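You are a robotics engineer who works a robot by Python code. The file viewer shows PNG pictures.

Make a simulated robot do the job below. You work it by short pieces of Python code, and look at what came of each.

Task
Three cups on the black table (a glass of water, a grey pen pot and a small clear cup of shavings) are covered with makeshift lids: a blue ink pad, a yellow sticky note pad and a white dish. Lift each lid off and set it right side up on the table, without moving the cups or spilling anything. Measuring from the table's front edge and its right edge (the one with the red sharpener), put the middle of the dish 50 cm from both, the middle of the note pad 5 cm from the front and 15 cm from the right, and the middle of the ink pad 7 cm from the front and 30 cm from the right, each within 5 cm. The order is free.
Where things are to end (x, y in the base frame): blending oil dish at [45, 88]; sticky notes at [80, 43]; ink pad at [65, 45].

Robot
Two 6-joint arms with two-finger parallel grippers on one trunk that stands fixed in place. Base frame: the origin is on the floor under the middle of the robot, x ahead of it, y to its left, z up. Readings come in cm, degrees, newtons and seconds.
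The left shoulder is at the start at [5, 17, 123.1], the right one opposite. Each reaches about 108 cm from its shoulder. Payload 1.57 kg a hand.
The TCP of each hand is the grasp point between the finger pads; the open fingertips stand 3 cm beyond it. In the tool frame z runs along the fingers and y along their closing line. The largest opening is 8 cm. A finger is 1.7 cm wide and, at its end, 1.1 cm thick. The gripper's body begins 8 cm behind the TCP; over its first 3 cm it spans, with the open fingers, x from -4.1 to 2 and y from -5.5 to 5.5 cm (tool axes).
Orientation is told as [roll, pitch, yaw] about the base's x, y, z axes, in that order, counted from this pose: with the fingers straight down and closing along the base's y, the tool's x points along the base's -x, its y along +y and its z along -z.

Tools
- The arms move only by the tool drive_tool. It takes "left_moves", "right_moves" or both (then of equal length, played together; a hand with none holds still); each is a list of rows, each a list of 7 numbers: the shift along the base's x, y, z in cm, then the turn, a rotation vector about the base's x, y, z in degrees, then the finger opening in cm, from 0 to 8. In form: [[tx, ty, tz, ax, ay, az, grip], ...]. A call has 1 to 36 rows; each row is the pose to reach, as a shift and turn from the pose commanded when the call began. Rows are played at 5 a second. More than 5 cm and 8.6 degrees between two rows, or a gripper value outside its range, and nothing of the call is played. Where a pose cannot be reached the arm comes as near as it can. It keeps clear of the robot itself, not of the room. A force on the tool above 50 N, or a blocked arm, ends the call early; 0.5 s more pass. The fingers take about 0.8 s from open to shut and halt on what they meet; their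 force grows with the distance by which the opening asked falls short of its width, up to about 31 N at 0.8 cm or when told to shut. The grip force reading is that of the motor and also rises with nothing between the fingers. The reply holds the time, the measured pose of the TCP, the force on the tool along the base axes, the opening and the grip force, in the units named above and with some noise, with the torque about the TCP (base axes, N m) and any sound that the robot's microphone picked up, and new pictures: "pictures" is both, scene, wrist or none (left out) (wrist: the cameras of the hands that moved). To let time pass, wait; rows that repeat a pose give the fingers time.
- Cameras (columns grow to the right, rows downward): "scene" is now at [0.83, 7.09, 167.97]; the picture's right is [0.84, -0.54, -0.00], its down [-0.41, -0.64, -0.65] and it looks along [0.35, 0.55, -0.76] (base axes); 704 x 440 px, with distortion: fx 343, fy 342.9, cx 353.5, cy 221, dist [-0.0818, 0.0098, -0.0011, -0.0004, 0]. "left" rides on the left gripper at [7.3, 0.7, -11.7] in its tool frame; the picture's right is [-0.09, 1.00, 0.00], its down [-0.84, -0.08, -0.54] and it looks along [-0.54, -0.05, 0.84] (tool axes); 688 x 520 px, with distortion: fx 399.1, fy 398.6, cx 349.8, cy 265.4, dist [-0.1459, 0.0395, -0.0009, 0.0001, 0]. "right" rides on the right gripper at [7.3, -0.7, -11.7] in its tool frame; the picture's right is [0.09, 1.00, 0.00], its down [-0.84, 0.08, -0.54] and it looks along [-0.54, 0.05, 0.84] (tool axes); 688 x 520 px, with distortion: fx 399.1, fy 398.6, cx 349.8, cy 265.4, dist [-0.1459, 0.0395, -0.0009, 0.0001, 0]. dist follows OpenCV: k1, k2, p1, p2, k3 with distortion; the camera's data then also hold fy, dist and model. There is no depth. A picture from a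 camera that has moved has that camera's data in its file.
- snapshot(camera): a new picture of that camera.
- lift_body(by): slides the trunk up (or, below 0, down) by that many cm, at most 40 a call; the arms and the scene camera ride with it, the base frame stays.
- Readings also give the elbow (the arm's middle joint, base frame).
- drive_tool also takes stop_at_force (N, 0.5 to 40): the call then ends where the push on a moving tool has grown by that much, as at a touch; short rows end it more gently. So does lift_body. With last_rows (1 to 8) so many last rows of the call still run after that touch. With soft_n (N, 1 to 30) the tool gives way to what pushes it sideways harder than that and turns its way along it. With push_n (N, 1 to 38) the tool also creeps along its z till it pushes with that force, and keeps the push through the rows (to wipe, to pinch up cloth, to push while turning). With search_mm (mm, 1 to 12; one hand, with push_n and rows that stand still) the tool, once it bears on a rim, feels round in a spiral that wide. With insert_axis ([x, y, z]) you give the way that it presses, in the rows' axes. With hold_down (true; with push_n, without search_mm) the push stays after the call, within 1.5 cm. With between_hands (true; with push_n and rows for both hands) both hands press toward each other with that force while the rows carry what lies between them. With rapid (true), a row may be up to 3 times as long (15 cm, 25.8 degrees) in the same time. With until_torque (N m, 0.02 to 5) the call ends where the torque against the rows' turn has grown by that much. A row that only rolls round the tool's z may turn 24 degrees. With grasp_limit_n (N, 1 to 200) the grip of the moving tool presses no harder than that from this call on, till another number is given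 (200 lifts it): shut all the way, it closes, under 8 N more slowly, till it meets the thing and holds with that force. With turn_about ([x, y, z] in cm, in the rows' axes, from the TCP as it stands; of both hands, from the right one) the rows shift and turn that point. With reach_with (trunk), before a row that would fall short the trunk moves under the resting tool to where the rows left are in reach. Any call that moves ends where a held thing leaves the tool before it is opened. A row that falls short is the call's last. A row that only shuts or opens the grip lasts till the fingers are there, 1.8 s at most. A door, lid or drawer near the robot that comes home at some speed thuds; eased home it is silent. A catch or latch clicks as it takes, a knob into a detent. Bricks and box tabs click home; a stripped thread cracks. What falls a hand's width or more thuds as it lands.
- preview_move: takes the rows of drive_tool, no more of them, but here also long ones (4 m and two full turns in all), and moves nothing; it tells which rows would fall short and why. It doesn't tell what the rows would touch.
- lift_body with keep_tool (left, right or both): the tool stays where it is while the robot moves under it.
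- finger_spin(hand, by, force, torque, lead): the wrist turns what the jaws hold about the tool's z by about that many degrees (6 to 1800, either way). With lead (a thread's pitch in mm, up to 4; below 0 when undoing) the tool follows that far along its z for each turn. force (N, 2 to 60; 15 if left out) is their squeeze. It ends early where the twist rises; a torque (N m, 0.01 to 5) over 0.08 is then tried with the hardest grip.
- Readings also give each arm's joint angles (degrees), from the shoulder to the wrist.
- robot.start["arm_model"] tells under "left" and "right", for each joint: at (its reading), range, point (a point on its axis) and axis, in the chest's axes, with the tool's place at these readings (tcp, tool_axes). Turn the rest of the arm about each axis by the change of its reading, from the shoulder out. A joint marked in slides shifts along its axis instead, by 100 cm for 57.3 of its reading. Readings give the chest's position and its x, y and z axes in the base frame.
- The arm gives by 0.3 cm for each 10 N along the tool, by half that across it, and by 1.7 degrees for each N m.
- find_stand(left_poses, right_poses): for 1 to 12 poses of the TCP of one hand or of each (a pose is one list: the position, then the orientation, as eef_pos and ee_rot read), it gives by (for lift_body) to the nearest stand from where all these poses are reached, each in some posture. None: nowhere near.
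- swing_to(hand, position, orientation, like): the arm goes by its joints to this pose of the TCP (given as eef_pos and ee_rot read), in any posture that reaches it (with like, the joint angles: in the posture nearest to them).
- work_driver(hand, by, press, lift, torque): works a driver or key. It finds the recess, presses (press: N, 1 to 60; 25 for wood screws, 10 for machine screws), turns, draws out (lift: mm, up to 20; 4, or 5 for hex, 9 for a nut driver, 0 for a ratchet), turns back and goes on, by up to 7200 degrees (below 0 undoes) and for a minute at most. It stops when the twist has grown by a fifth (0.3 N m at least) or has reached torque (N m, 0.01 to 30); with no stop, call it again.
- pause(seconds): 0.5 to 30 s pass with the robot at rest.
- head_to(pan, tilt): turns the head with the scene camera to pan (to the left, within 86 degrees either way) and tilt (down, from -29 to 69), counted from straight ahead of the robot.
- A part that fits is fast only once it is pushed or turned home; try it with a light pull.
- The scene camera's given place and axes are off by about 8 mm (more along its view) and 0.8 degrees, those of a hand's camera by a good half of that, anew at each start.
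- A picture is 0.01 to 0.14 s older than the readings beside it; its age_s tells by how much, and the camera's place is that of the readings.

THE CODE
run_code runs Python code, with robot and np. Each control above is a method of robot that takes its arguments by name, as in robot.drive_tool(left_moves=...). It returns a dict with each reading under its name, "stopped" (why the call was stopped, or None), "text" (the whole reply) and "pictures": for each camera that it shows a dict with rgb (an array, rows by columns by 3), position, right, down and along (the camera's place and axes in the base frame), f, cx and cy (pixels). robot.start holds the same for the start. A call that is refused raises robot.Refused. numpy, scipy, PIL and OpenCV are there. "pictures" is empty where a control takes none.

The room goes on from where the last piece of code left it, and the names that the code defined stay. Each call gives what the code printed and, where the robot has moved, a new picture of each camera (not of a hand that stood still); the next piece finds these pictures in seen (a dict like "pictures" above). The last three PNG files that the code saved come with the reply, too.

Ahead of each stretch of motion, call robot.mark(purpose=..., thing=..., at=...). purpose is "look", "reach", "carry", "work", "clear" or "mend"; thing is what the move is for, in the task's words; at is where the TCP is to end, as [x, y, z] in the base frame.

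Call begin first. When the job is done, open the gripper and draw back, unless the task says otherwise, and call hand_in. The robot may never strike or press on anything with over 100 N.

Request:
begin()

```text
The code runs in /workdir/runs/start0.
t: 0.0
left_eef_pos: [79.32, 17.14, 100.78]
left_ee_rot: [0.0, 0.1, 0.1]
left_wrist_force: [0.2, -0.7, -0.6]
left_torque: [-0.01, 0.02, 0.02]
left_width: 7.98
left_finger_force: 0.1
left_joint angles: [0.0, 0.0, 8.6, 11.0, 0.0, -90.0, 0.0]
left_elbow: [69.11, 16.71, 123.12]
right_eef_pos: [79.36, -17.03, 100.82]
right_ee_rot: [0.0, 0.2, 0.0]
right_wrist_force: [-0.2, 0.2, -0.5]
right_torque: [0.0, -0.02, 0.02]
right_width: 7.99
right_finger_force: 0.0
right_joint angles: [0.0, 0.0, 8.8, 10.8, 0.0, -90.0, 0.0]
right_elbow: [69.05, -16.94, 123.11]
trunk travel left (down, up): [-73.6, 23.4]
chest position: [0.18, 0.04, 123.01]
chest axes: [[1.0, 0.0, -0.0018], [0.0, 1.0, 0.0], [0.0018, 0.0, 1.0]]
head pan, tilt: [57.4, 49.6]
at 0 s; pictures: scene, right, left
```

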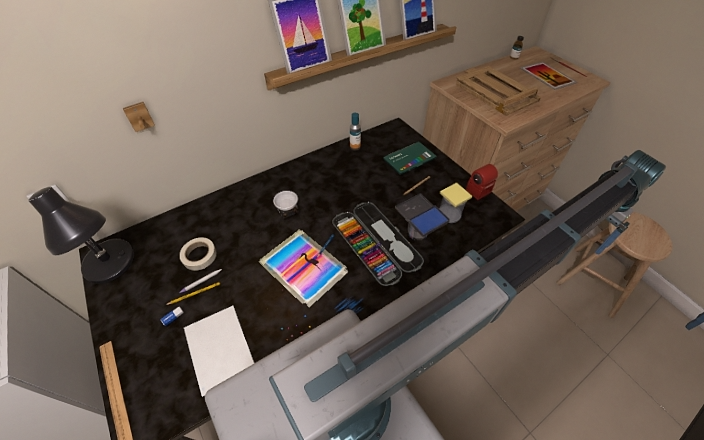

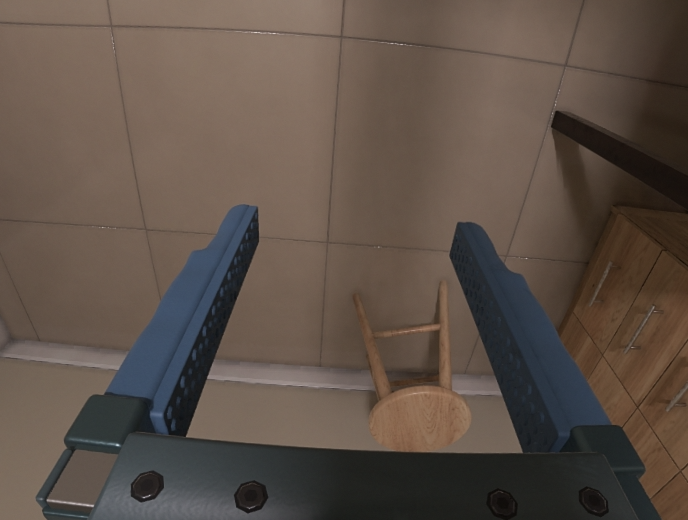

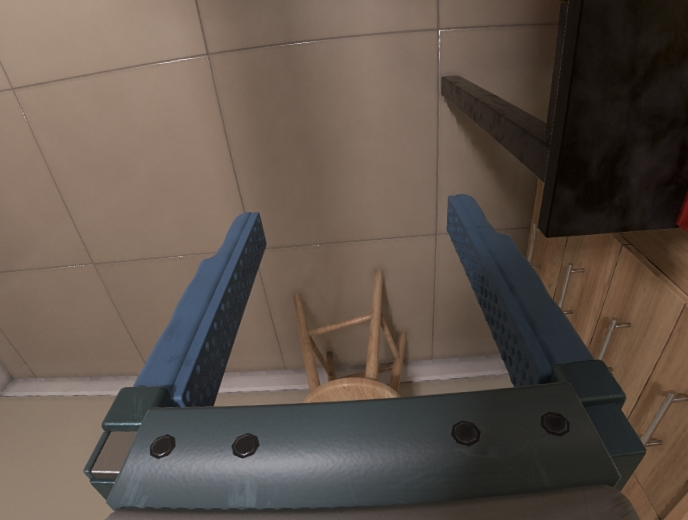

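```python
import cv2, json
from PIL import Image
S=robot.start
print(S.keys())
for k,v in S.items():
    if k not in('pictures','text'): print(k,v)
for c,p in S['pictures'].items():
    print(c,{k:v for k,v in p.items() if k!='rgb'})
im=S['pictures']['scene']['rgb']
def crop(im,box,s,name):
    I=Image.fromarray(im).crop(box); I=I.resize((int(I.width*s),int(I.height*s)),Image.BICUBIC); I.save(name)
crop(im,(370,130,530,260),7,'a.png')
crop(im,(240,170,340,240),8,'b.png')
```

```text
dict_keys(['stopped', 'text', 't', 'left_eef_pos', 'left_ee_rot', 'left_wrist_force', 'left_torque', 'left_width', 'left_finger_force', 'left_joint angles', 'left_elbow', 'right_eef_pos', 'right_ee_rot', 'right_wrist_force', 'right_torque', 'right_width', 'right_finger_force', 'right_joint angles', 'right_elbow', 'trunk travel left (down, up)', 'chest position', 'chest axes', 'head pan, tilt', 'pictures', 'arm_model'])
stopped None
t 0.0
left_eef_pos [79.32, 17.14, 100.78]
left_ee_rot [0.0, 0.1, 0.1]
left_wrist_force [0.2, -0.7, -0.6]
left_torque [-0.01, 0.02, 0.02]
left_width 7.98
left_finger_force 0.1
left_joint angles [0.0, 0.0, 8.6, 11.0, 0.0, -90.0, 0.0]
left_elbow [69.11, 16.71, 123.12]
right_eef_pos [79.36, -17.03, 100.82]
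right_ee_rot [0.0, 0.2, 0.0]
right_wrist_force [-0.2, 0.2, -0.5]
right_torque [0.0, -0.02, 0.02]
right_width 7.99
right_finger_force 0.0
right_joint angles [0.0, 0.0, 8.8, 10.8, 0.0, -90.0, 0.0]
right_elbow [69.05, -16.94, 123.11]
trunk travel left (down, up) [-73.6, 23.4]
chest position [0.18, 0.04, 123.01]
chest axes [[1.0, 0.0, -0.0018], [0.0, 1.0, 0.0], [0.0018, 0.0, 1.0]]
head pan, tilt [57.4, 49.6]
arm_model {'left': {'at': [0.0, 0.0, 8.58, 10.99, 0.0, -89.96, 0.0], 'range': [[-107.0, 107.0], [0.0, 0.0], [0.0, 14.0], [0.0, 14.0], [-164.0, 164.0], [-115.0, 115.0], [-172.0, 172.0]], 'point': [[4.8, 17.0, -10.92], [4.78, 17.0, 0.08], [47.76, 17.0, 0.16], [68.95, 17.0, 0.19], [68.95, 17.0, 0.19], [78.95, 17.0, 0.21], [78.96, 17.0, -6.29]], 'axis': [[-0.0018, 0.0, 1.0], [0.0, 0.0, 0.0], [1.0, 0.0, 0.0018], [1.0, 0.0, 0.0018], [-1.0, 0.0, -0.0018], [0.0, -1.0, -0.0001], [-0.0025, -0.0001, 1.0]], 'slides': [False, False, True, True, False, False, False], 'tcp': [79.0, 17.0, -21.79], 'tool_axes': [[-1.0, 0.0, -0.0025], [0.0, 1.0, 0.0001], [0.0025, 0.0001, -1.0]]}, 'right': {'at': [0.0, 0.01, 8.76, 10.82, 0.0, -89.96, 0.0], 'range': [[-107.0, 107.0], [0.0, 0.0], [0.0, 14.0], [0.0, 14.0], [-164.0, 164.0], [-115.0, 115.0], [-172.0, 172.0]], 'point': [[4.8, -17.0, -10.92], [4.78, -17.0, 0.08], [48.07, -17.0, 0.16], [68.95, -17.0, 0.19], [68.95, -17.0, 0.19], [78.95, -17.0, 0.21], [78.96, -17.0, -6.29]], 'axis': [[0.0018, 0.0, -1.0], [0.0, 0.0, 0.0], [1.0, 0.0, 0.0018], [1.0, 0.0, 0.0018], [1.0, 0.0, 0.0018], [0.0, -1.0, 0.0], [0.0025, 0.0, -1.0]], 'slides': [False, False, True, True, False, False, False], 'tcp': [79.0, -17.0, -21.79], 'tool_axes': [[-1.0, 0.0001, -0.0025], [0.0001, 1.0, 0.0], [0.0025, 0.0, -1.0]]}}
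scene {'position': array([  0.83,   7.09, 167.97]), 'right': array([ 0.8423, -0.539 , -0.0015]), 'down': array([-0.4118, -0.6417, -0.6471]), 'along': array([ 0.3478,  0.5456, -0.7624]), 'f': 343.0, 'cx': 353.5, 'cy': 221.0, 'fy': 342.9, 'dist': array([-0.0818,  0.0098, -0.0011, -0.0004,  0.    ]), 'model': 'radial', 'age_s': 0.049}
right {'position': array([ 72.07, -17.74, 112.5 ]), 'right': array([-9.140e-02,  9.959e-01, -9.000e-04]), 'down': array([0.8372, 0.0774, 0.5415]), 'along': array([ 0.5393,  0.0487, -0.8407]), 'f': 399.1, 'cx': 349.8, 'cy': 265.4, 'fy': 398.6, 'dist': array([-1.459e-01,  3.950e-02, -9.000e-04,  1.000e-04,  0.000e+00]), 'model': 'radial', 'age_s': 0.035}
left {'position': array([ 71.98,  17.66, 112.78]), 'right': array([ 9.320e-02,  9.957e-01, -7.000e-04]), 'down': array([ 0.8375, -0.0781,  0.5408]), 'along': array([ 0.5384, -0.051 , -0.8411]), 'f': 399.1, 'cx': 349.8, 'cy': 265.4, 'fy': 398.6, 'dist': array([-1.459e-01,  3.950e-02, -9.000e-04,  1.000e-04,  0.000e+00]), 'model': 'radial', 'age_s': 0.025}
at 0 s; pictures: a.png, b.png
```

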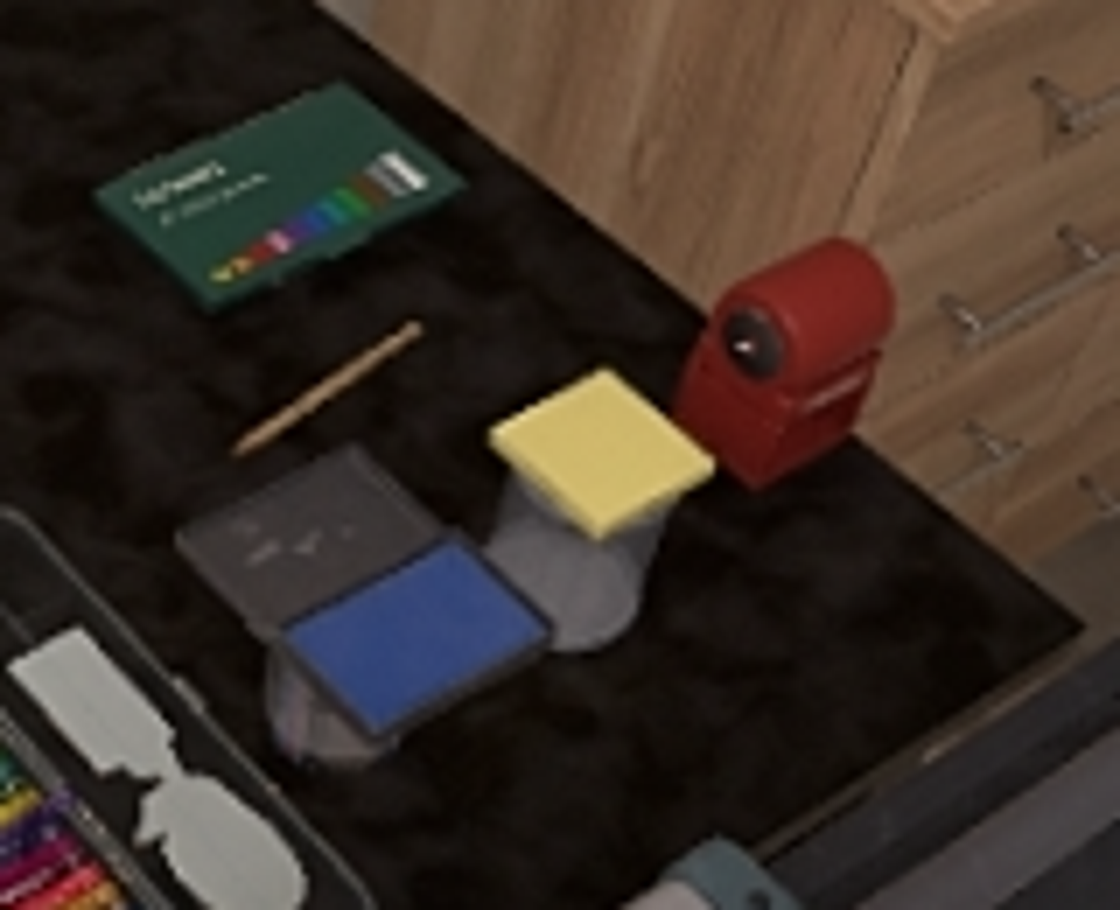

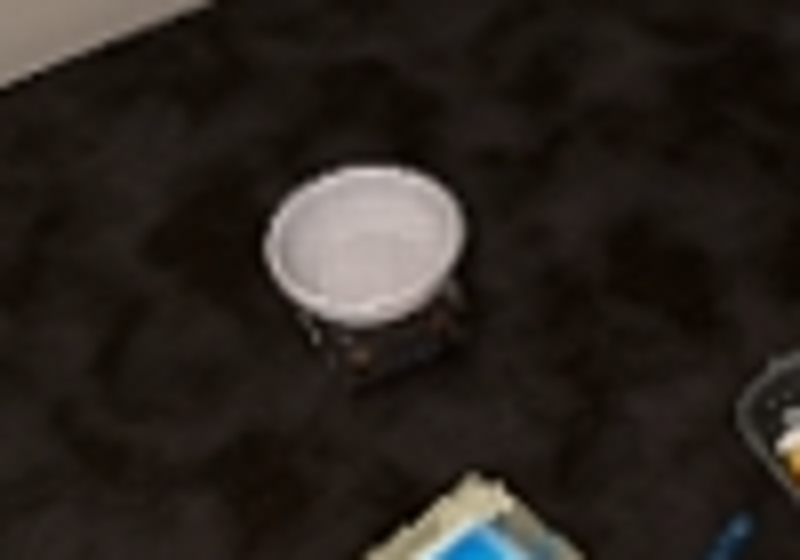

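```python
def ray(p,u,v):
    K=np.array([[p['f'],0,p['cx']],[0,p.get('fy',p['f']),p['cy']],[0,0,1]])
    x=cv2.undistortPointsIter(np.array([[[u,v]]],float),K,np.array(p['dist'],float),None,None,(cv2.TERM_CRITERIA_COUNT|cv2.TERM_CRITERIA_EPS,50,1e-9))[0,0]
    d=np.array(p['right'])*x[0]+np.array(p['down'])*x[1]+np.array(p['along'])
    return np.array(p['position'],float),d/np.linalg.norm(d)
def onz(p,u,v,z):
    o,d=ray(p,u,v); return o+d*(z-o[2])/d[2]
def proj(p,X):
    X=np.atleast_2d(np.array(X,float))-p['position']
    R=np.array([p['right'],p['down'],p['along']])
    K=np.array([[p['f'],0,p['cx']],[0,p.get('fy',p['f']),p['cy']],[0,0,1]])
    return cv2.projectPoints(X@R.T,np.zeros(3),np.zeros(3),K,np.array(p['dist'],float))[0][:,0]
def tri(*rs):
    A=np.zeros((3,3));b=np.zeros(3)
    for o,d in rs:
        M=np.eye(3)-np.outer(d,d);A+=M;b+=M@o
    X=np.linalg.solve(A,b)
    return X,[np.linalg.norm(np.cross(X-o,d)) for o,d in rs]
np.set_printoptions(precision=2,suppress=True)
P0=S['pictures'];sc=P0['scene'];lf=P0['left']
print(tri(ray(sc,525,219.3),ray(lf,549,236.5)))
for z in (72,74,75,76,78):
    print(z,onz(sc,525,219.3,z),onz(sc,398.5,118,z),onz(lf,549,236.5,z),onz(lf,579,10,z))
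crop(lf['rgb'],(480,0,688,280),3,'a.png')
for rows in ([[0,0,-10,0,0,0,8]],[[-10,40,0,0,0,0,8]],[[-35,70,-20,0,0,0,8]]):
    print(robot.preview_move(left_moves=rows)['text'])
```

```text
(array([95.5 , 39.42, 74.59]), [np.float64(1.2927476336454824), np.float64(1.2927476336454748)])
72 [99.32 41.6  72.  ] [ 99.72 120.31  72.  ] [96.2  39.43 72.  ] [72.09 38.92 72.  ]
74 [97.27 40.88 74.  ] [ 97.66 117.95  74.  ] [95.01 38.36 74.  ] [72.08 37.87 74.  ]
75 [96.25 40.52 75.  ] [ 96.63 116.77  75.  ] [94.42 37.83 75.  ] [72.08 37.35 75.  ]
76 [95.22 40.16 76.  ] [ 95.6  115.59  76.  ] [93.82 37.29 76.  ] [72.08 36.83 76.  ]
78 [93.17 39.44 78.  ] [ 93.54 113.23  78.  ] [92.64 36.22 78.  ] [72.07 35.79 78.  ]
left hand would fall short: row 1 (row 1: the arm can't take that pose from this posture; short by 9.9 cm and 0.0 degrees; the last pose is in reach with the trunk moved by -10.0 cm; with reach_with the robot looks for a place from which the rows are in reach)
every row is in reach
left hand would fall short: row 1 (row 1: the arm can't take that pose from this posture; short by 80.2 cm and 0.0 degrees; the last pose is in reach with the trunk moved by -20.0 cm; with reach_with the robot looks for a place from which the rows are in reach)
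at 0 s; pictures: scene, a.png
```

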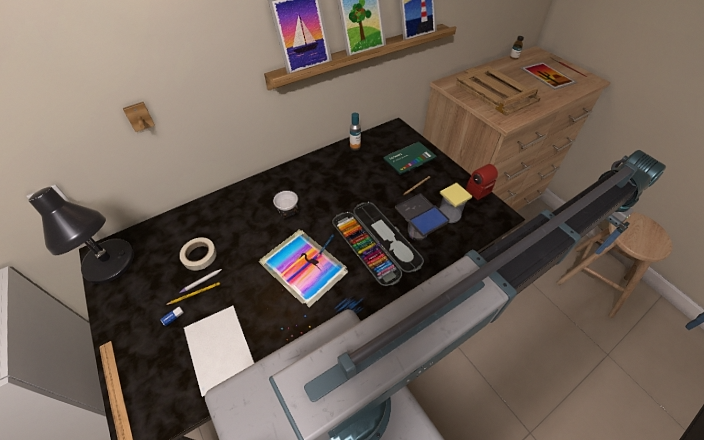

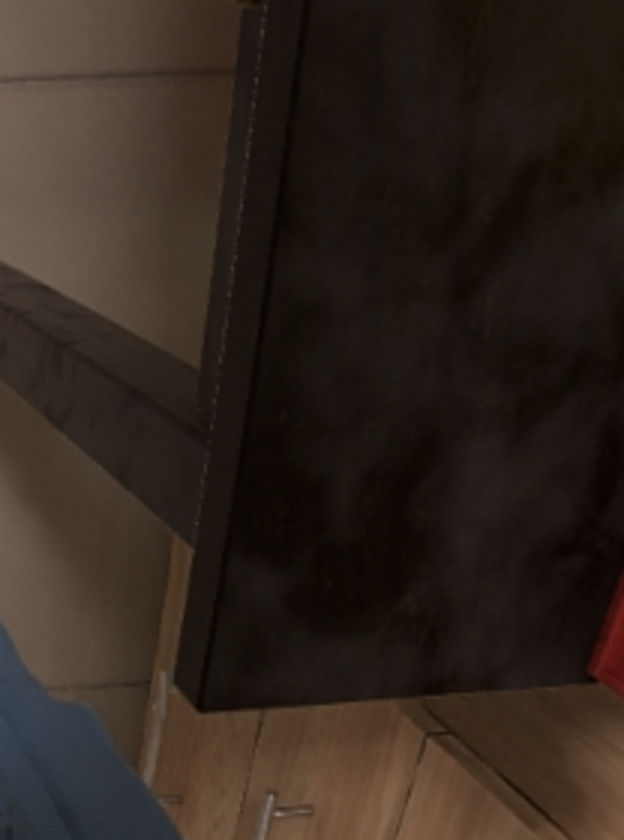

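```python
ims=[robot.snapshot(camera='scene')['pictures']['scene'] for i in range(8)]
sc=dict(ims[0]); avg=np.mean([i['rgb'].astype(float) for i in ims],0)
sc['rgb']=(255*(avg/255)**0.6).astype(np.uint8)
crop(sc['rgb'],(380,160,510,250),9,'a.png')
crop(sc['rgb'],(250,165,390,255),8,'b.png')
def c(u,v): return 370+u/7-.5+.5/7,130+v/7-.5+.5/7
note=[c(490,432),c(604,368),c(716,458),c(600,528)]
ink=[c(283,633),c(455,533),c(556,622),c(383,733),c(176,535),c(352,447)]
for z in (82,84,86):
    print(z)
    N=np.array([onz(sc,*q,z) for q in note]);print(N,N.mean(0),np.linalg.norm(N-np.roll(N,1,0),axis=1))
    N=np.array([onz(sc,*q,z) for q in ink]);print(N)
for z in (78,80,82): print(onz(sc,273,196,z),onz(sc,298,198,z),onz(sc,285.3,200,z))
print('pot base',onz(sc,*c(575,595),75),onz(sc,*c(335,715),75), onz(sc,288,207,75))
print(proj(sc,[[45+1,88+2,75],[81,45,75],[66,47,75]]))
```

```text
82
[[73.4  63.73 82.  ]
 [81.73 64.07 82.  ]
 [81.93 56.1  82.  ]
 [73.48 55.74 82.  ]] [77.63 59.91 82.  ] [7.99 8.34 7.97 8.46]
[[55.98 58.9  82.  ]
 [67.17 59.37 82.  ]
 [67.4  52.38 82.  ]
 [56.07 51.71 82.  ]
 [55.53 66.67 82.  ]
 [66.72 66.7  82.  ]]
84
[[71.71 62.41 84.  ]
 [79.84 62.74 84.  ]
 [80.04 54.96 84.  ]
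 [71.79 54.61 84.  ]] [75.85 58.68 84.  ] [7.8  8.14 7.79 8.26]
[[54.7  57.69 84.  ]
 [65.63 58.16 84.  ]
 [65.85 51.32 84.  ]
 [54.79 50.67 84.  ]
 [54.26 65.28 84.  ]
 [65.19 65.32 84.  ]]
86
[[70.02 61.09 86.  ]
 [77.96 61.42 86.  ]
 [78.16 53.82 86.  ]
 [70.1  53.48 86.  ]] [74.06 57.45 86.  ] [7.62 7.95 7.6  8.06]
[[53.42 56.49 86.  ]
 [64.09 56.94 86.  ]
 [64.31 50.27 86.  ]
 [53.5  49.63 86.  ]
 [52.99 63.9  86.  ]
 [63.66 63.93 86.  ]]
[23.41 97.68 78.  ] [30.74 91.73 78.  ] [26.37 93.34 78.  ]
[22.91 95.67 80.  ] [30.07 89.85 80.  ] [25.8  91.42 80.  ]
[22.4  93.65 82.  ] [29.41 87.97 82.  ] [25.24 89.51 82.  ]
pot base [74.95 56.9  75.  ] [59.29 57.51 75.  ] [26.53 92.4  75.  ]
[[336.59 190.73]
 [487.35 228.93]
 [452.43 243.73]]
at 0 s; pictures: a.png, b.png
```

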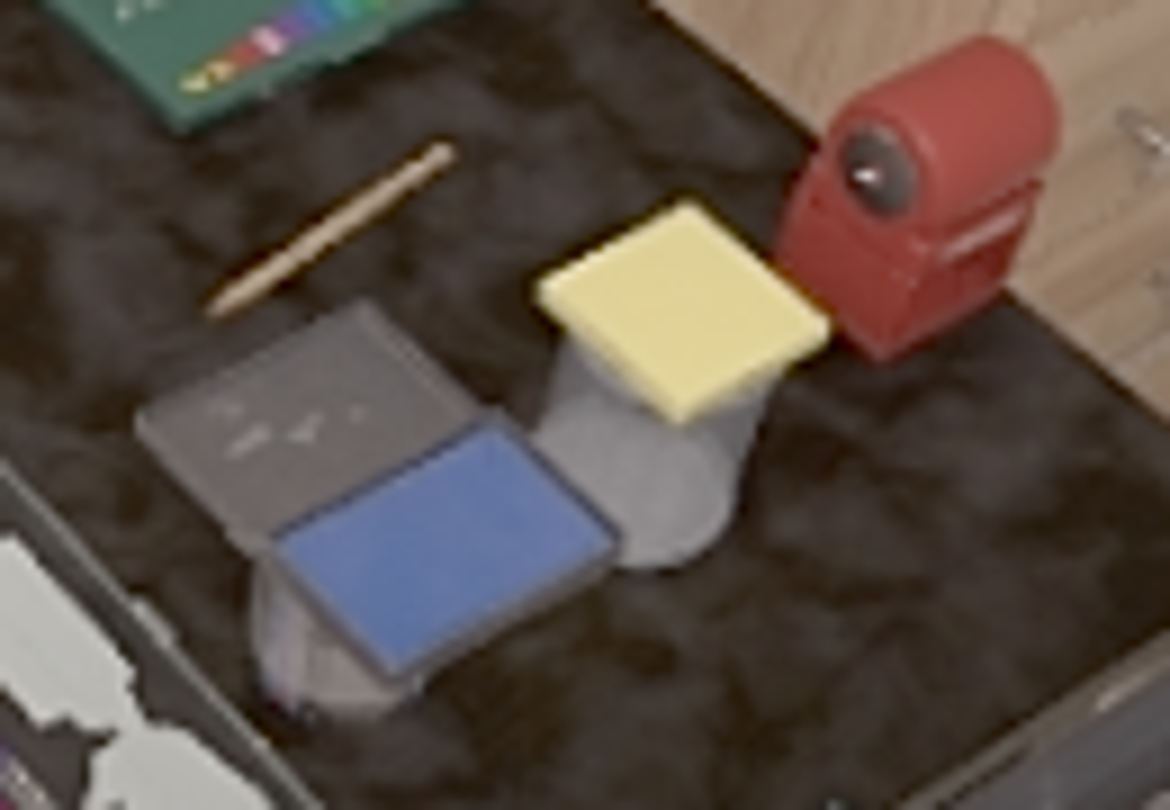

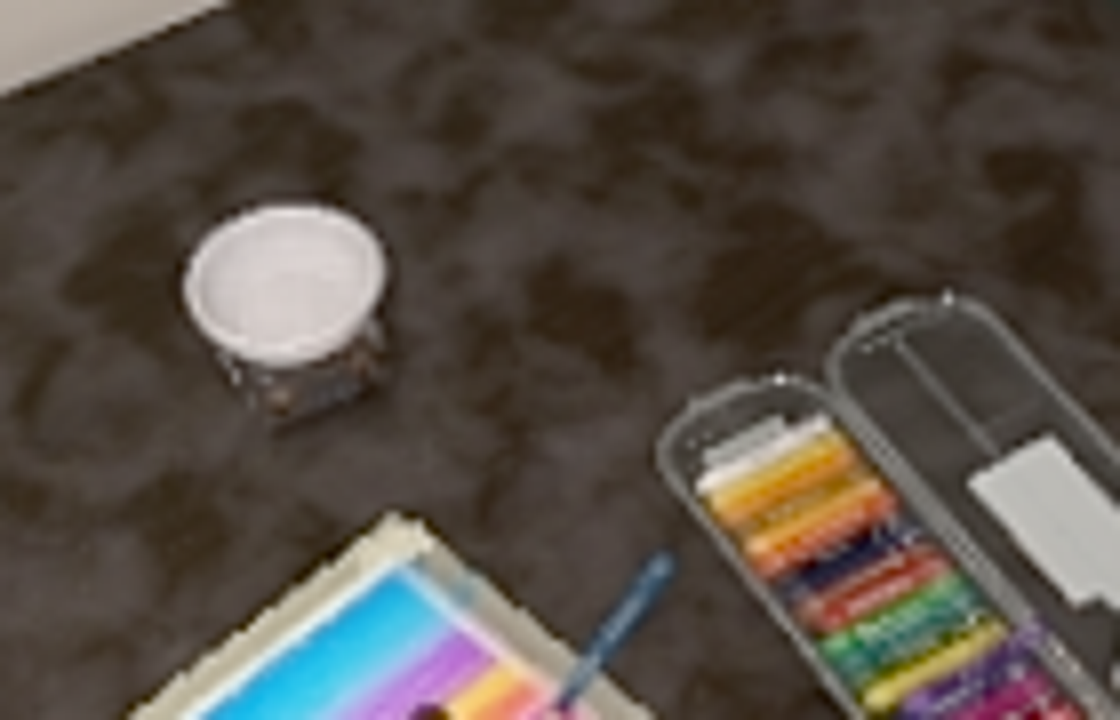

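```python
rt=P0['right']
print('stool',tri(ray(rt,420,418),ray(sc,645,237)))
print('chest',onz(sc,205,392,112),onz(sc,350,310,112),onz(sc,205,392,108))
for rows in ([[0,0,-1,0,0,0,8]],[[0,0,-3,0,0,0,8]],[[0,0,3,0,0,0,8]],[[-4,28,0,0,0,90,8],[-5,39,0,0,0,90,8]]):
    print(robot.preview_move(left_moves=rows)['text'])
print(robot.find_stand(left_poses=[[74,56,88,0,0,90]]))
print(robot.find_stand(left_poses=[[25,88,82,0,0,90],[45,88,82,0,0,90]])['text'])
```

```text
stool (array([167.  ,  10.86,  44.56]), [np.float64(1.5987128781156164), np.float64(1.5987128781155888)])
chest [-11.63  30.31 112.  ] [ 14.75  30.13 112.  ] [-12.52  31.97 108.  ]
left hand would fall short: row 1 (row 1: the arm can't take that pose from this posture; short by 1.0 cm and 0.0 degrees; no clear posture reaches the last pose from here; with reach_with the robot looks for a place from which the rows are in reach)
left hand would fall short: row 1 (row 1: the arm can't take that pose from this posture; short by 2.9 cm and 0.0 degrees; no clear posture reaches the last pose from here; with reach_with the robot looks for a place from which the rows are in reach)
left hand would fall short: row 1 (row 1: the arm can't take that pose from this posture; short by 3.1 cm and 0.0 degrees; no clear posture reaches the last pose from here; it does with the tool turned by [-30.0, 0.0, 0.0] degrees about the base axes; with reach_with the robot looks for a place from which the rows are in reach)
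every row is in reach
{'stopped': None, 'text': 'by: None', 'by': None, 'pictures': {}}
by: None
at 0 s; pictures: scene
```

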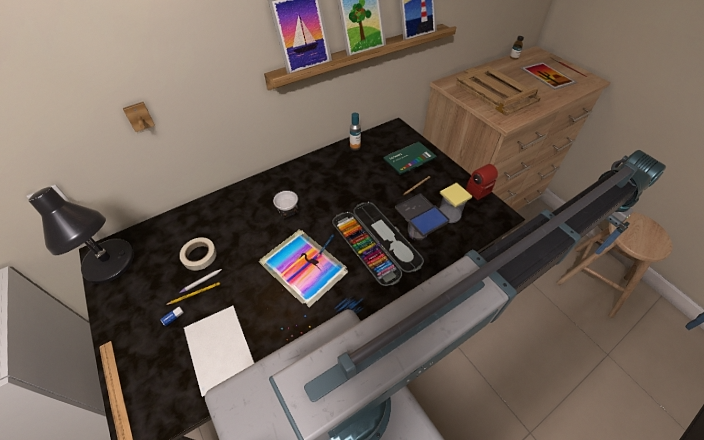

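```python
from scipy.spatial.transform import Rotation as Rot
last=S
def show(r):
    global last; last=r
    print({k:r[k] for k in ('stopped','t','left_eef_pos','left_ee_rot','left_wrist_force','left_torque','left_width','left_finger_force','left_joint angles','chest position') if k in r})
def rows_to(d,rv=(0,0,0),g=8,g0=None,step=3.5,astep=7.5,nmin=2):
    d=np.array(d,float);rv=np.array(rv,float)
    n=int(max(nmin,np.ceil(1.5*np.linalg.norm(d)/step),np.ceil(1.5*np.linalg.norm(rv)/astep)))
    out=[]
    for i in range(1,n+1):
        t=i/n;s=3*t*t-2*t**3
        out.append([*map(float,d*s),*map(float,rv*s),float(g if g0 is None else g0+(g-g0)*s)])
    return out
def snap(cam='left',n=6):
    ims=[robot.snapshot(camera=cam)['pictures'][cam] for i in range(n)]
    p=dict(ims[0]);p['avg']=np.mean([i['rgb'].astype(float) for i in ims],0)
    for k in('position','right','down','along'): p[k]=np.mean([i[k] for i in ims],0)
    p['rgb']=(255*(p['avg']/255)**0.7).astype(np.uint8)
    return p
robot.mark(purpose='reach',thing='yellow sticky note pad',at=[74,55.5,88])
r=robot.drive_tool(left_moves=rows_to([-5,29,0],[0,0,90],astep=8.4));show(r)
A=snap();crop(A['rgb'],(0,0,688,520),2,'a.png')
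```

```text
{'stopped': None, 't': 4.0, 'left_eef_pos': [74.37, 45.8, 100.79], 'left_ee_rot': [-0.1, -0.1, 90.2], 'left_wrist_force': [0.1, -0.8, 0.3], 'left_torque': [-0.01, -0.01, 0.01], 'left_width': 7.98, 'left_finger_force': 0.2, 'left_joint angles': [22.6, 0.0, 8.9, 11.1, 0.0, -89.7, 67.6], 'chest position': [0.17, 0.09, 123.01]}
at 4 s; pictures: scene, left, a.png
```

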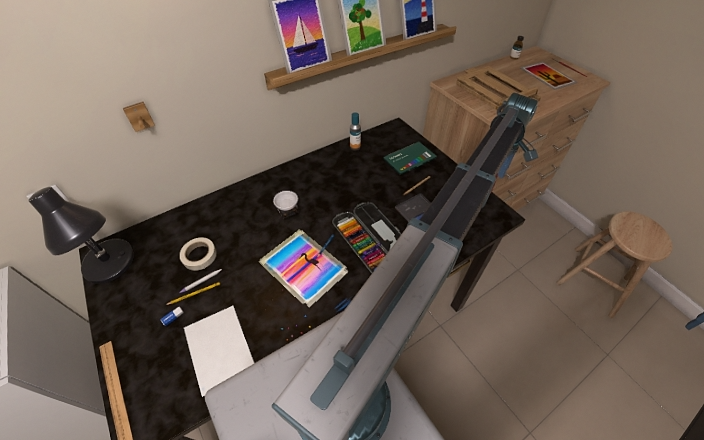

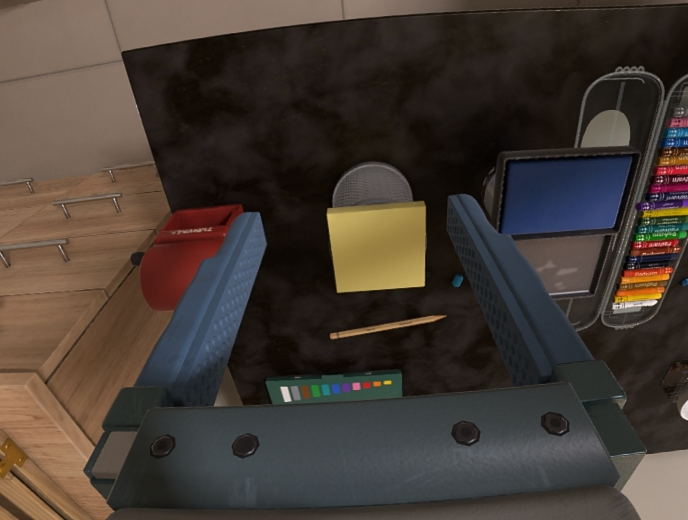

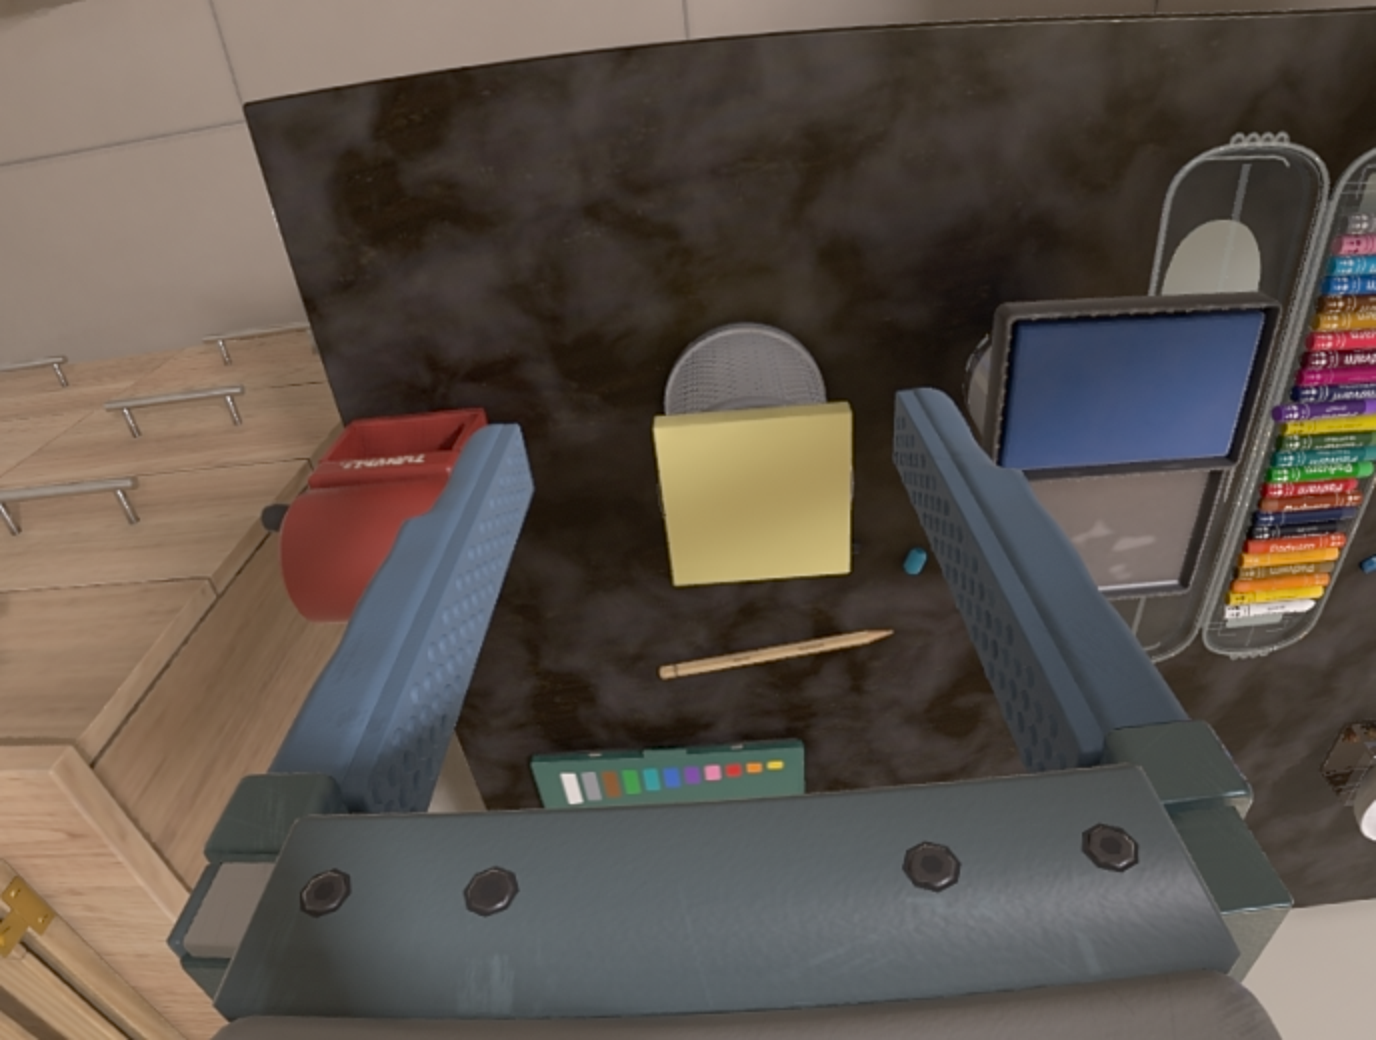

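```python
crop(A['rgb'],(310,150,450,300),7,'a.png')
crop(A['rgb'],(470,135,660,315),6,'b.png')
def h(u,v): return u/2-.25,v/2-.25
nA=[h(654,431),h(852,416),h(850,574),h(674,585)]
for z in (84,85,86):
    N=np.array([onz(A,*q,z) for q in nA]);print(N,N.mean(0),np.linalg.norm(N-np.roll(N,1,0),axis=1))
print(tri(ray(A,*h(244,105)),ray(lf,546.2,236.8)))
print(onz(A,*h(244,105),75),onz(A,*h(1300,13),75))
def toolR(rot):
    return Rot.from_euler('xyz',rot,degrees=True).as_matrix()@np.diag([-1,1,-1])
def t2b(r,p): return np.array(r['left_eef_pos'])+np.array(p)@toolR(r['left_ee_rot']).T
print(proj(A,t2b(last,[[.85,-4,3],[-.85,-4,3],[.85,4,3],[-.85,4,3]])))
crop(A['rgb'],(220,180,500,280),5,'c.png')
```

```text
[[76.81 52.06 84.  ]
 [69.   52.07 84.  ]
 [68.98 59.76 84.  ]
 [76.83 59.67 84.  ]] [72.9  55.89 84.  ] [7.61 7.81 7.69 7.84]
[[76.7  51.59 85.  ]
 [69.16 51.6  85.  ]
 [69.15 59.02 85.  ]
 [76.72 58.93 85.  ]] [72.93 55.28 85.  ] [7.34 7.54 7.42 7.57]
[[76.59 51.11 86.  ]
 [69.33 51.13 86.  ]
 [69.32 58.28 86.  ]
 [76.61 58.19 86.  ]] [72.96 54.68 86.  ] [7.08 7.27 7.15 7.29]
(array([95.34, 38.44, 73.16]), [np.float64(0.15706467774605543), np.float64(0.15706467774606053)])
[94.16 38.46 75.  ] [47.86 38.51 75.  ]
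[[251.04 209.41]
 [259.62 245.27]
 [448.31 192.64]
 [446.95 230.17]]
at 4 s; pictures: a.png, b.png, c.png
```

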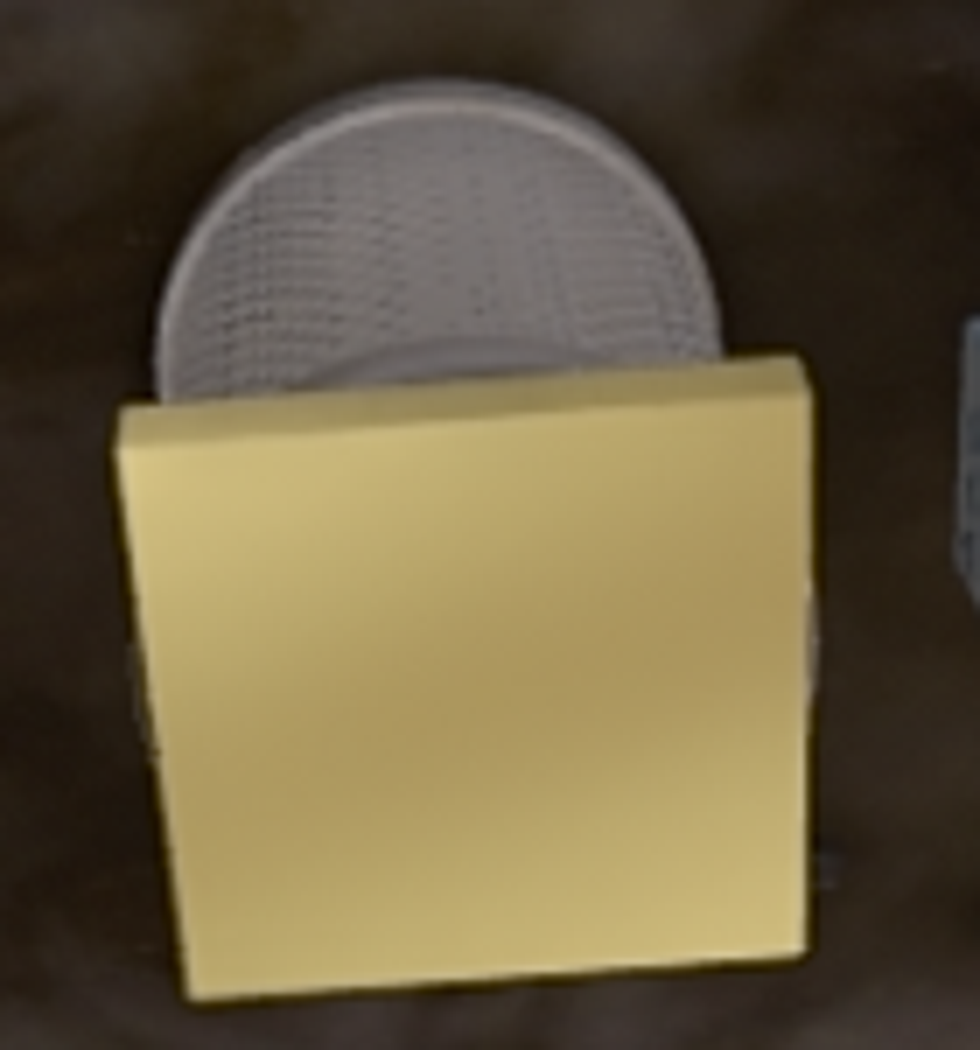

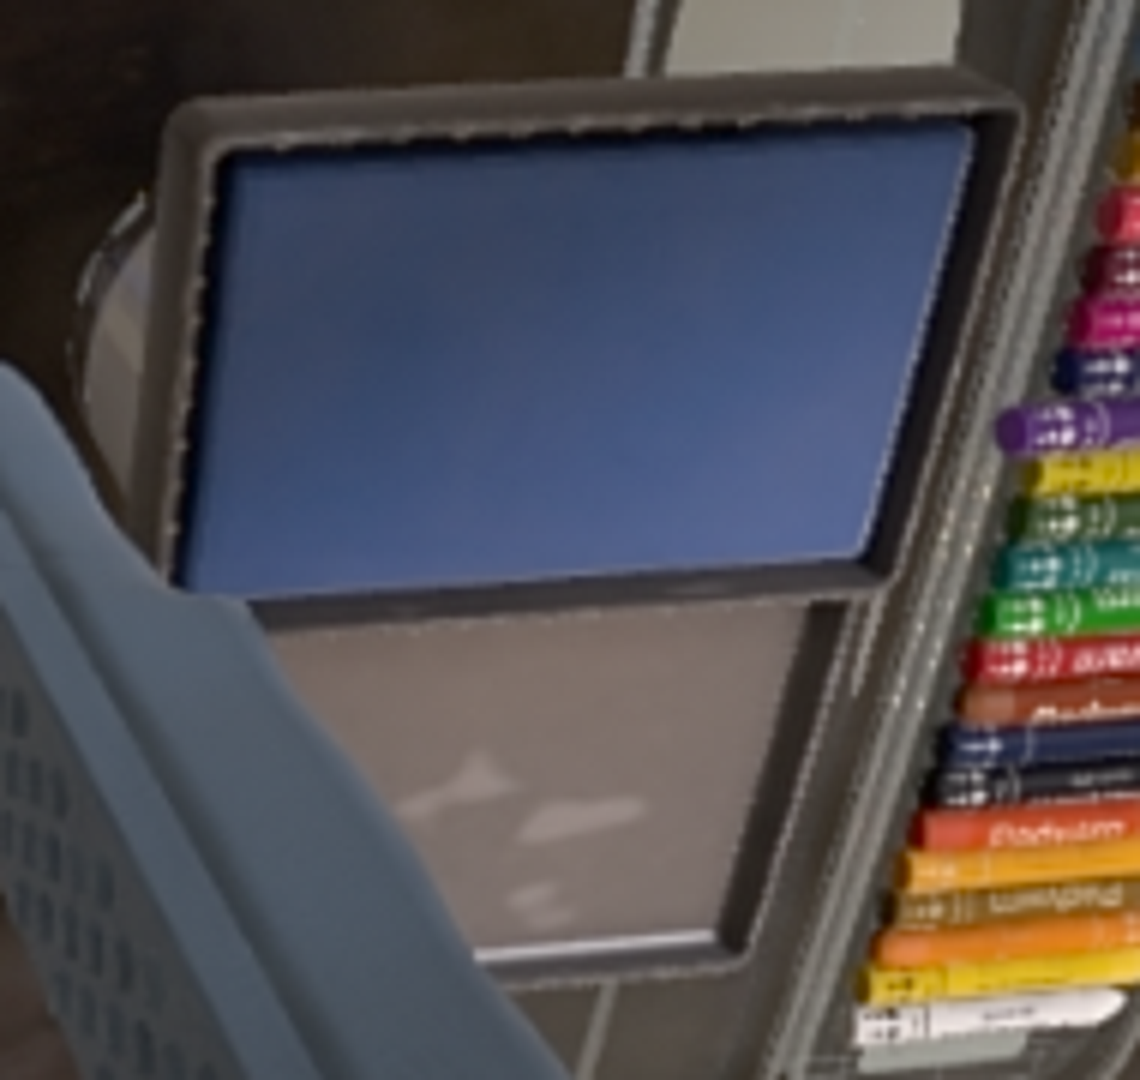

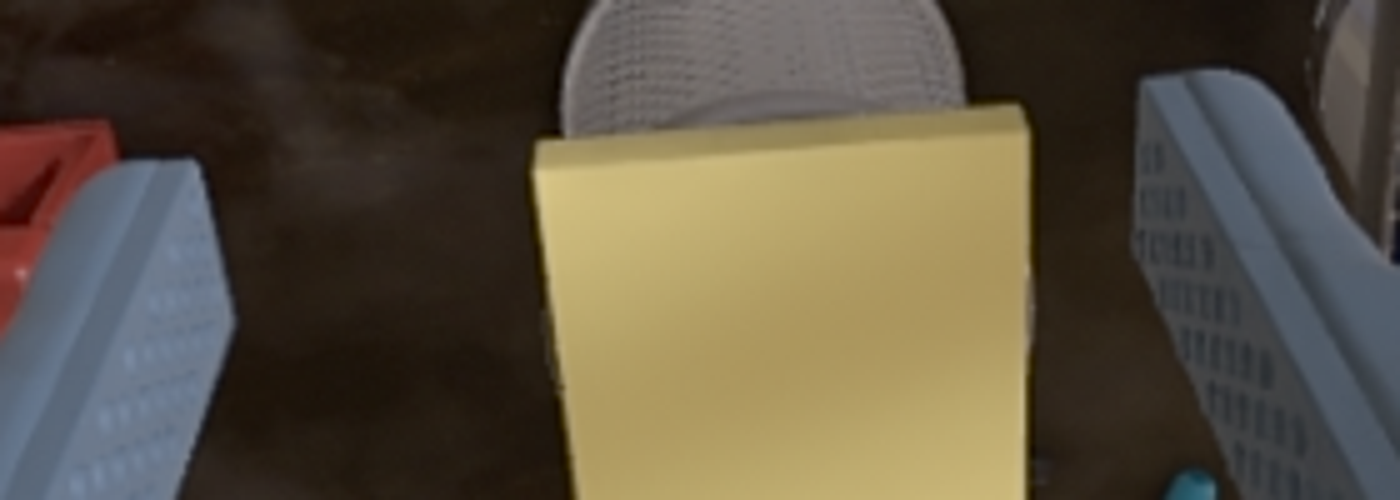

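```python
rA=last
r=robot.drive_tool(left_moves=rows_to([-1.3,9.7,0]));show(r);rB=r
B=snap();crop(B['rgb'],(0,0,688,520),2,'a.png')
```

```text
{'stopped': None, 't': 5.3, 'left_eef_pos': [72.93, 55.57, 100.91], 'left_ee_rot': [-0.1, 0.0, 90.2], 'left_wrist_force': [-0.3, -0.2, 0.1], 'left_torque': [0.02, 0.05, -0.02], 'left_width': 7.98, 'left_finger_force': 0.0, 'left_joint angles': [29.7, 0.0, 9.8, 11.9, 0.1, -89.8, 60.4], 'chest position': [0.11, -0.0, 122.98]}
at 5 s; pictures: scene, left, a.png
```

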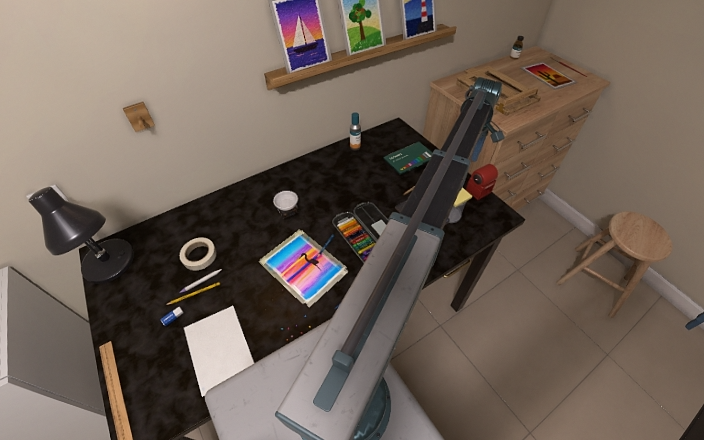

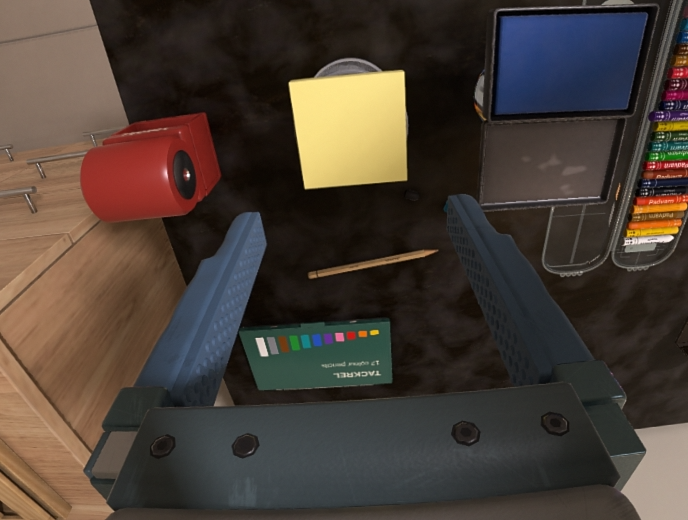

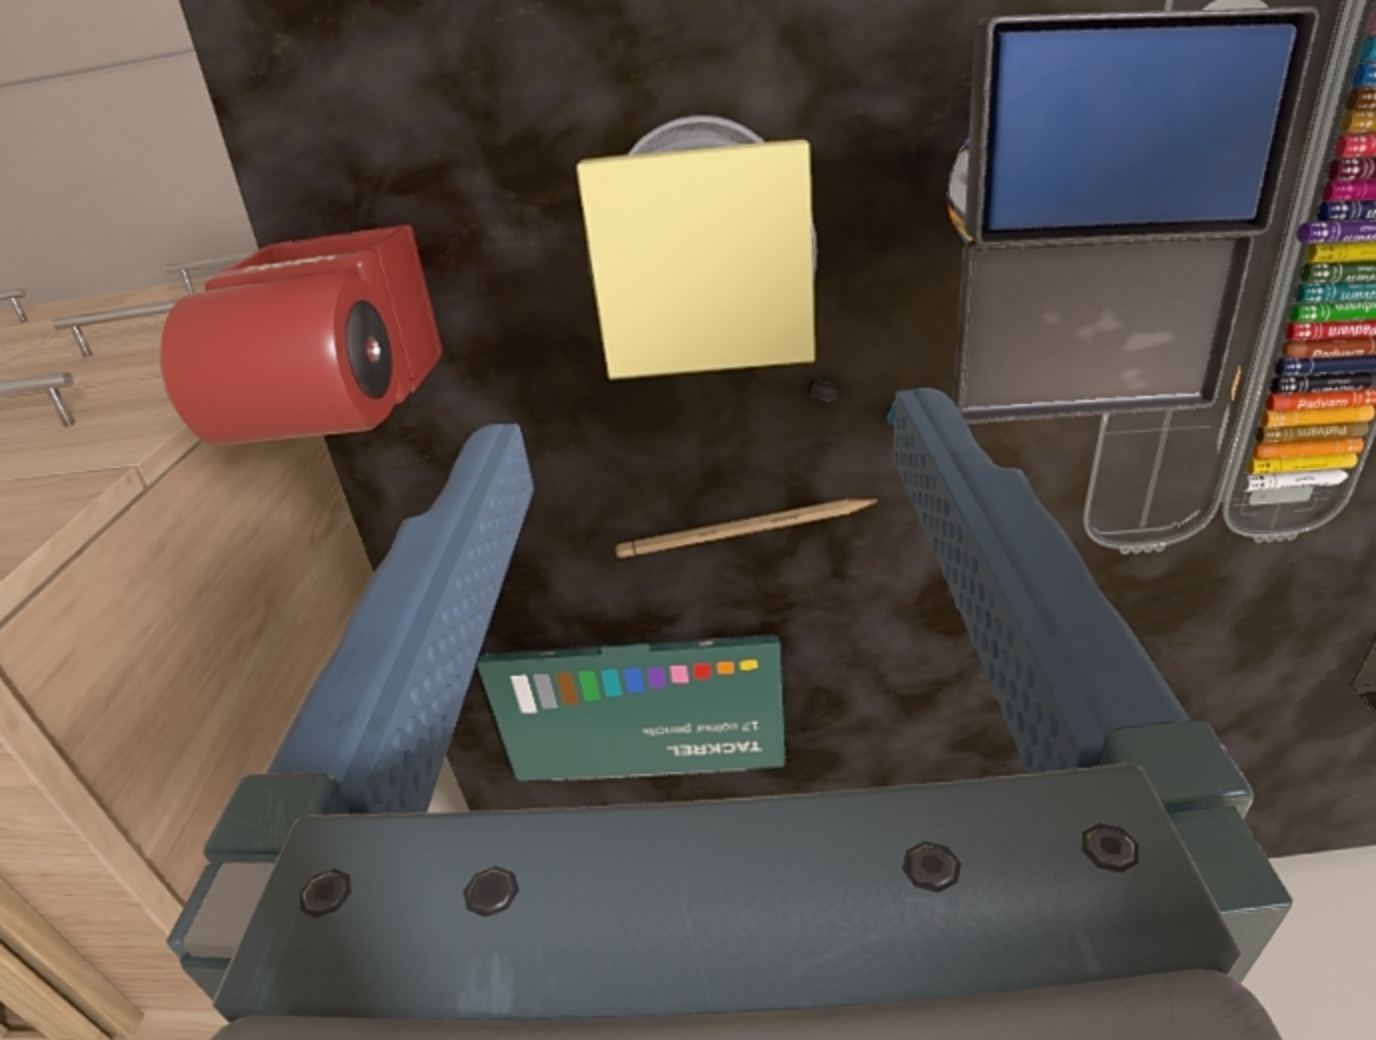

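```python
from scipy.optimize import least_squares
from scipy.ndimage import map_coordinates
def edge_pts(p,a,b,ch=None,w=3,n=25,t0=.1,t1=.9):
    g=p['avg'].mean(2) if ch is None else ch(p['avg'])
    a=np.array(a,float);b=np.array(b,float);d=(b-a)/np.linalg.norm(b-a);nn=np.array([-d[1],d[0]])
    out=[]
    s=np.arange(-w,w+.01,.1)
    for t in np.linspace(t0,t1,n):
        q=a+(b-a)*t+s[:,None]*nn
        v=map_coordinates(g,[q[:,1],q[:,0]],order=1)
        gr=np.abs(np.convolve(np.gradient(v),np.ones(11)/11,'same'))
        out.append(q[np.argmax(gr)])
    return np.array(out)
def norm_xy(p,pts):
    K=np.array([[p['f'],0,p['cx']],[0,p['fy'],p['cy']],[0,0,1]])
    return cv2.undistortPointsIter(np.array(pts,float).reshape(-1,1,2),K,np.array(p['dist'],float),None,None,(3,50,1e-9))[:,0]
def pix(p,xy):
    K=np.array([[p['f'],0,p['cx']],[0,p['fy'],p['cy']],[0,0,1]])
    X=np.c_[np.atleast_2d(xy),np.ones(len(np.atleast_2d(xy)))]
    return cv2.projectPoints(X,np.zeros(3),np.zeros(3),K,np.array(p['dist'],float))[0][:,0]
def quad(p,cs,**k):
    L=[]
    for i in range(4):
        e=norm_xy(p,edge_pts(p,cs[i],cs[(i+1)%4],**k))
        vx,vy,x0,y0=cv2.fitLine((e*400).astype(np.float32),cv2.DIST_HUBER,0.3,.001,.001).ravel()
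        L.append(np.array([-vy,vx,(vy*x0-vx*y0)/400]))
    out=[]
    for i in range(4):
        x=np.cross(L[i-1],L[i]);out.append(x[:2]/x[2])
    return pix(p,np.array(out,float))
qA=quad(A,nA,w=2.5);qB=quad(B,[h(578,164),h(809,142),h(815,361),h(609,378)])
print(qA,qB)
N=[tri(ray(A,*a),ray(B,*b)) for a,b in zip(qA,qB)];print(N)
N=np.array([n[0] for n in N]);print(N.mean(0),np.linalg.norm(N-np.roll(N,1,0),axis=1))
crop(B['rgb'],(465,0,675,220),5,'a.png')
crop(B['rgb'],(240,195,280,255),14,'b.png')
crop(B['rgb'],(430,180,470,240),14,'c.png')
```

```text
[[326.14 213.52]
 [425.72 205.76]
 [424.1  285.86]
 [336.84 292.35]] [[287.89  81.58]
 [403.96  69.16]
 [406.97 180.16]
 [304.15 188.78]]
[(array([76.65, 51.38, 85.08]), [np.float64(0.07378184181109208), np.float64(0.07378184181110906)]), (array([69.15, 51.26, 85.36]), [np.float64(0.07647815761717941), np.float64(0.07647815761715365)]), (array([69.1 , 58.98, 84.9 ]), [np.float64(0.08883357943050246), np.float64(0.08883357943050998)]), (array([76.67, 59.  , 84.9 ]), [np.float64(0.05723649972500412), np.float64(0.05723649972499768)])]
[72.89 55.16 85.06] [7.62 7.51 7.74 7.56]
at 5 s; pictures: a.png, b.png, c.png
```

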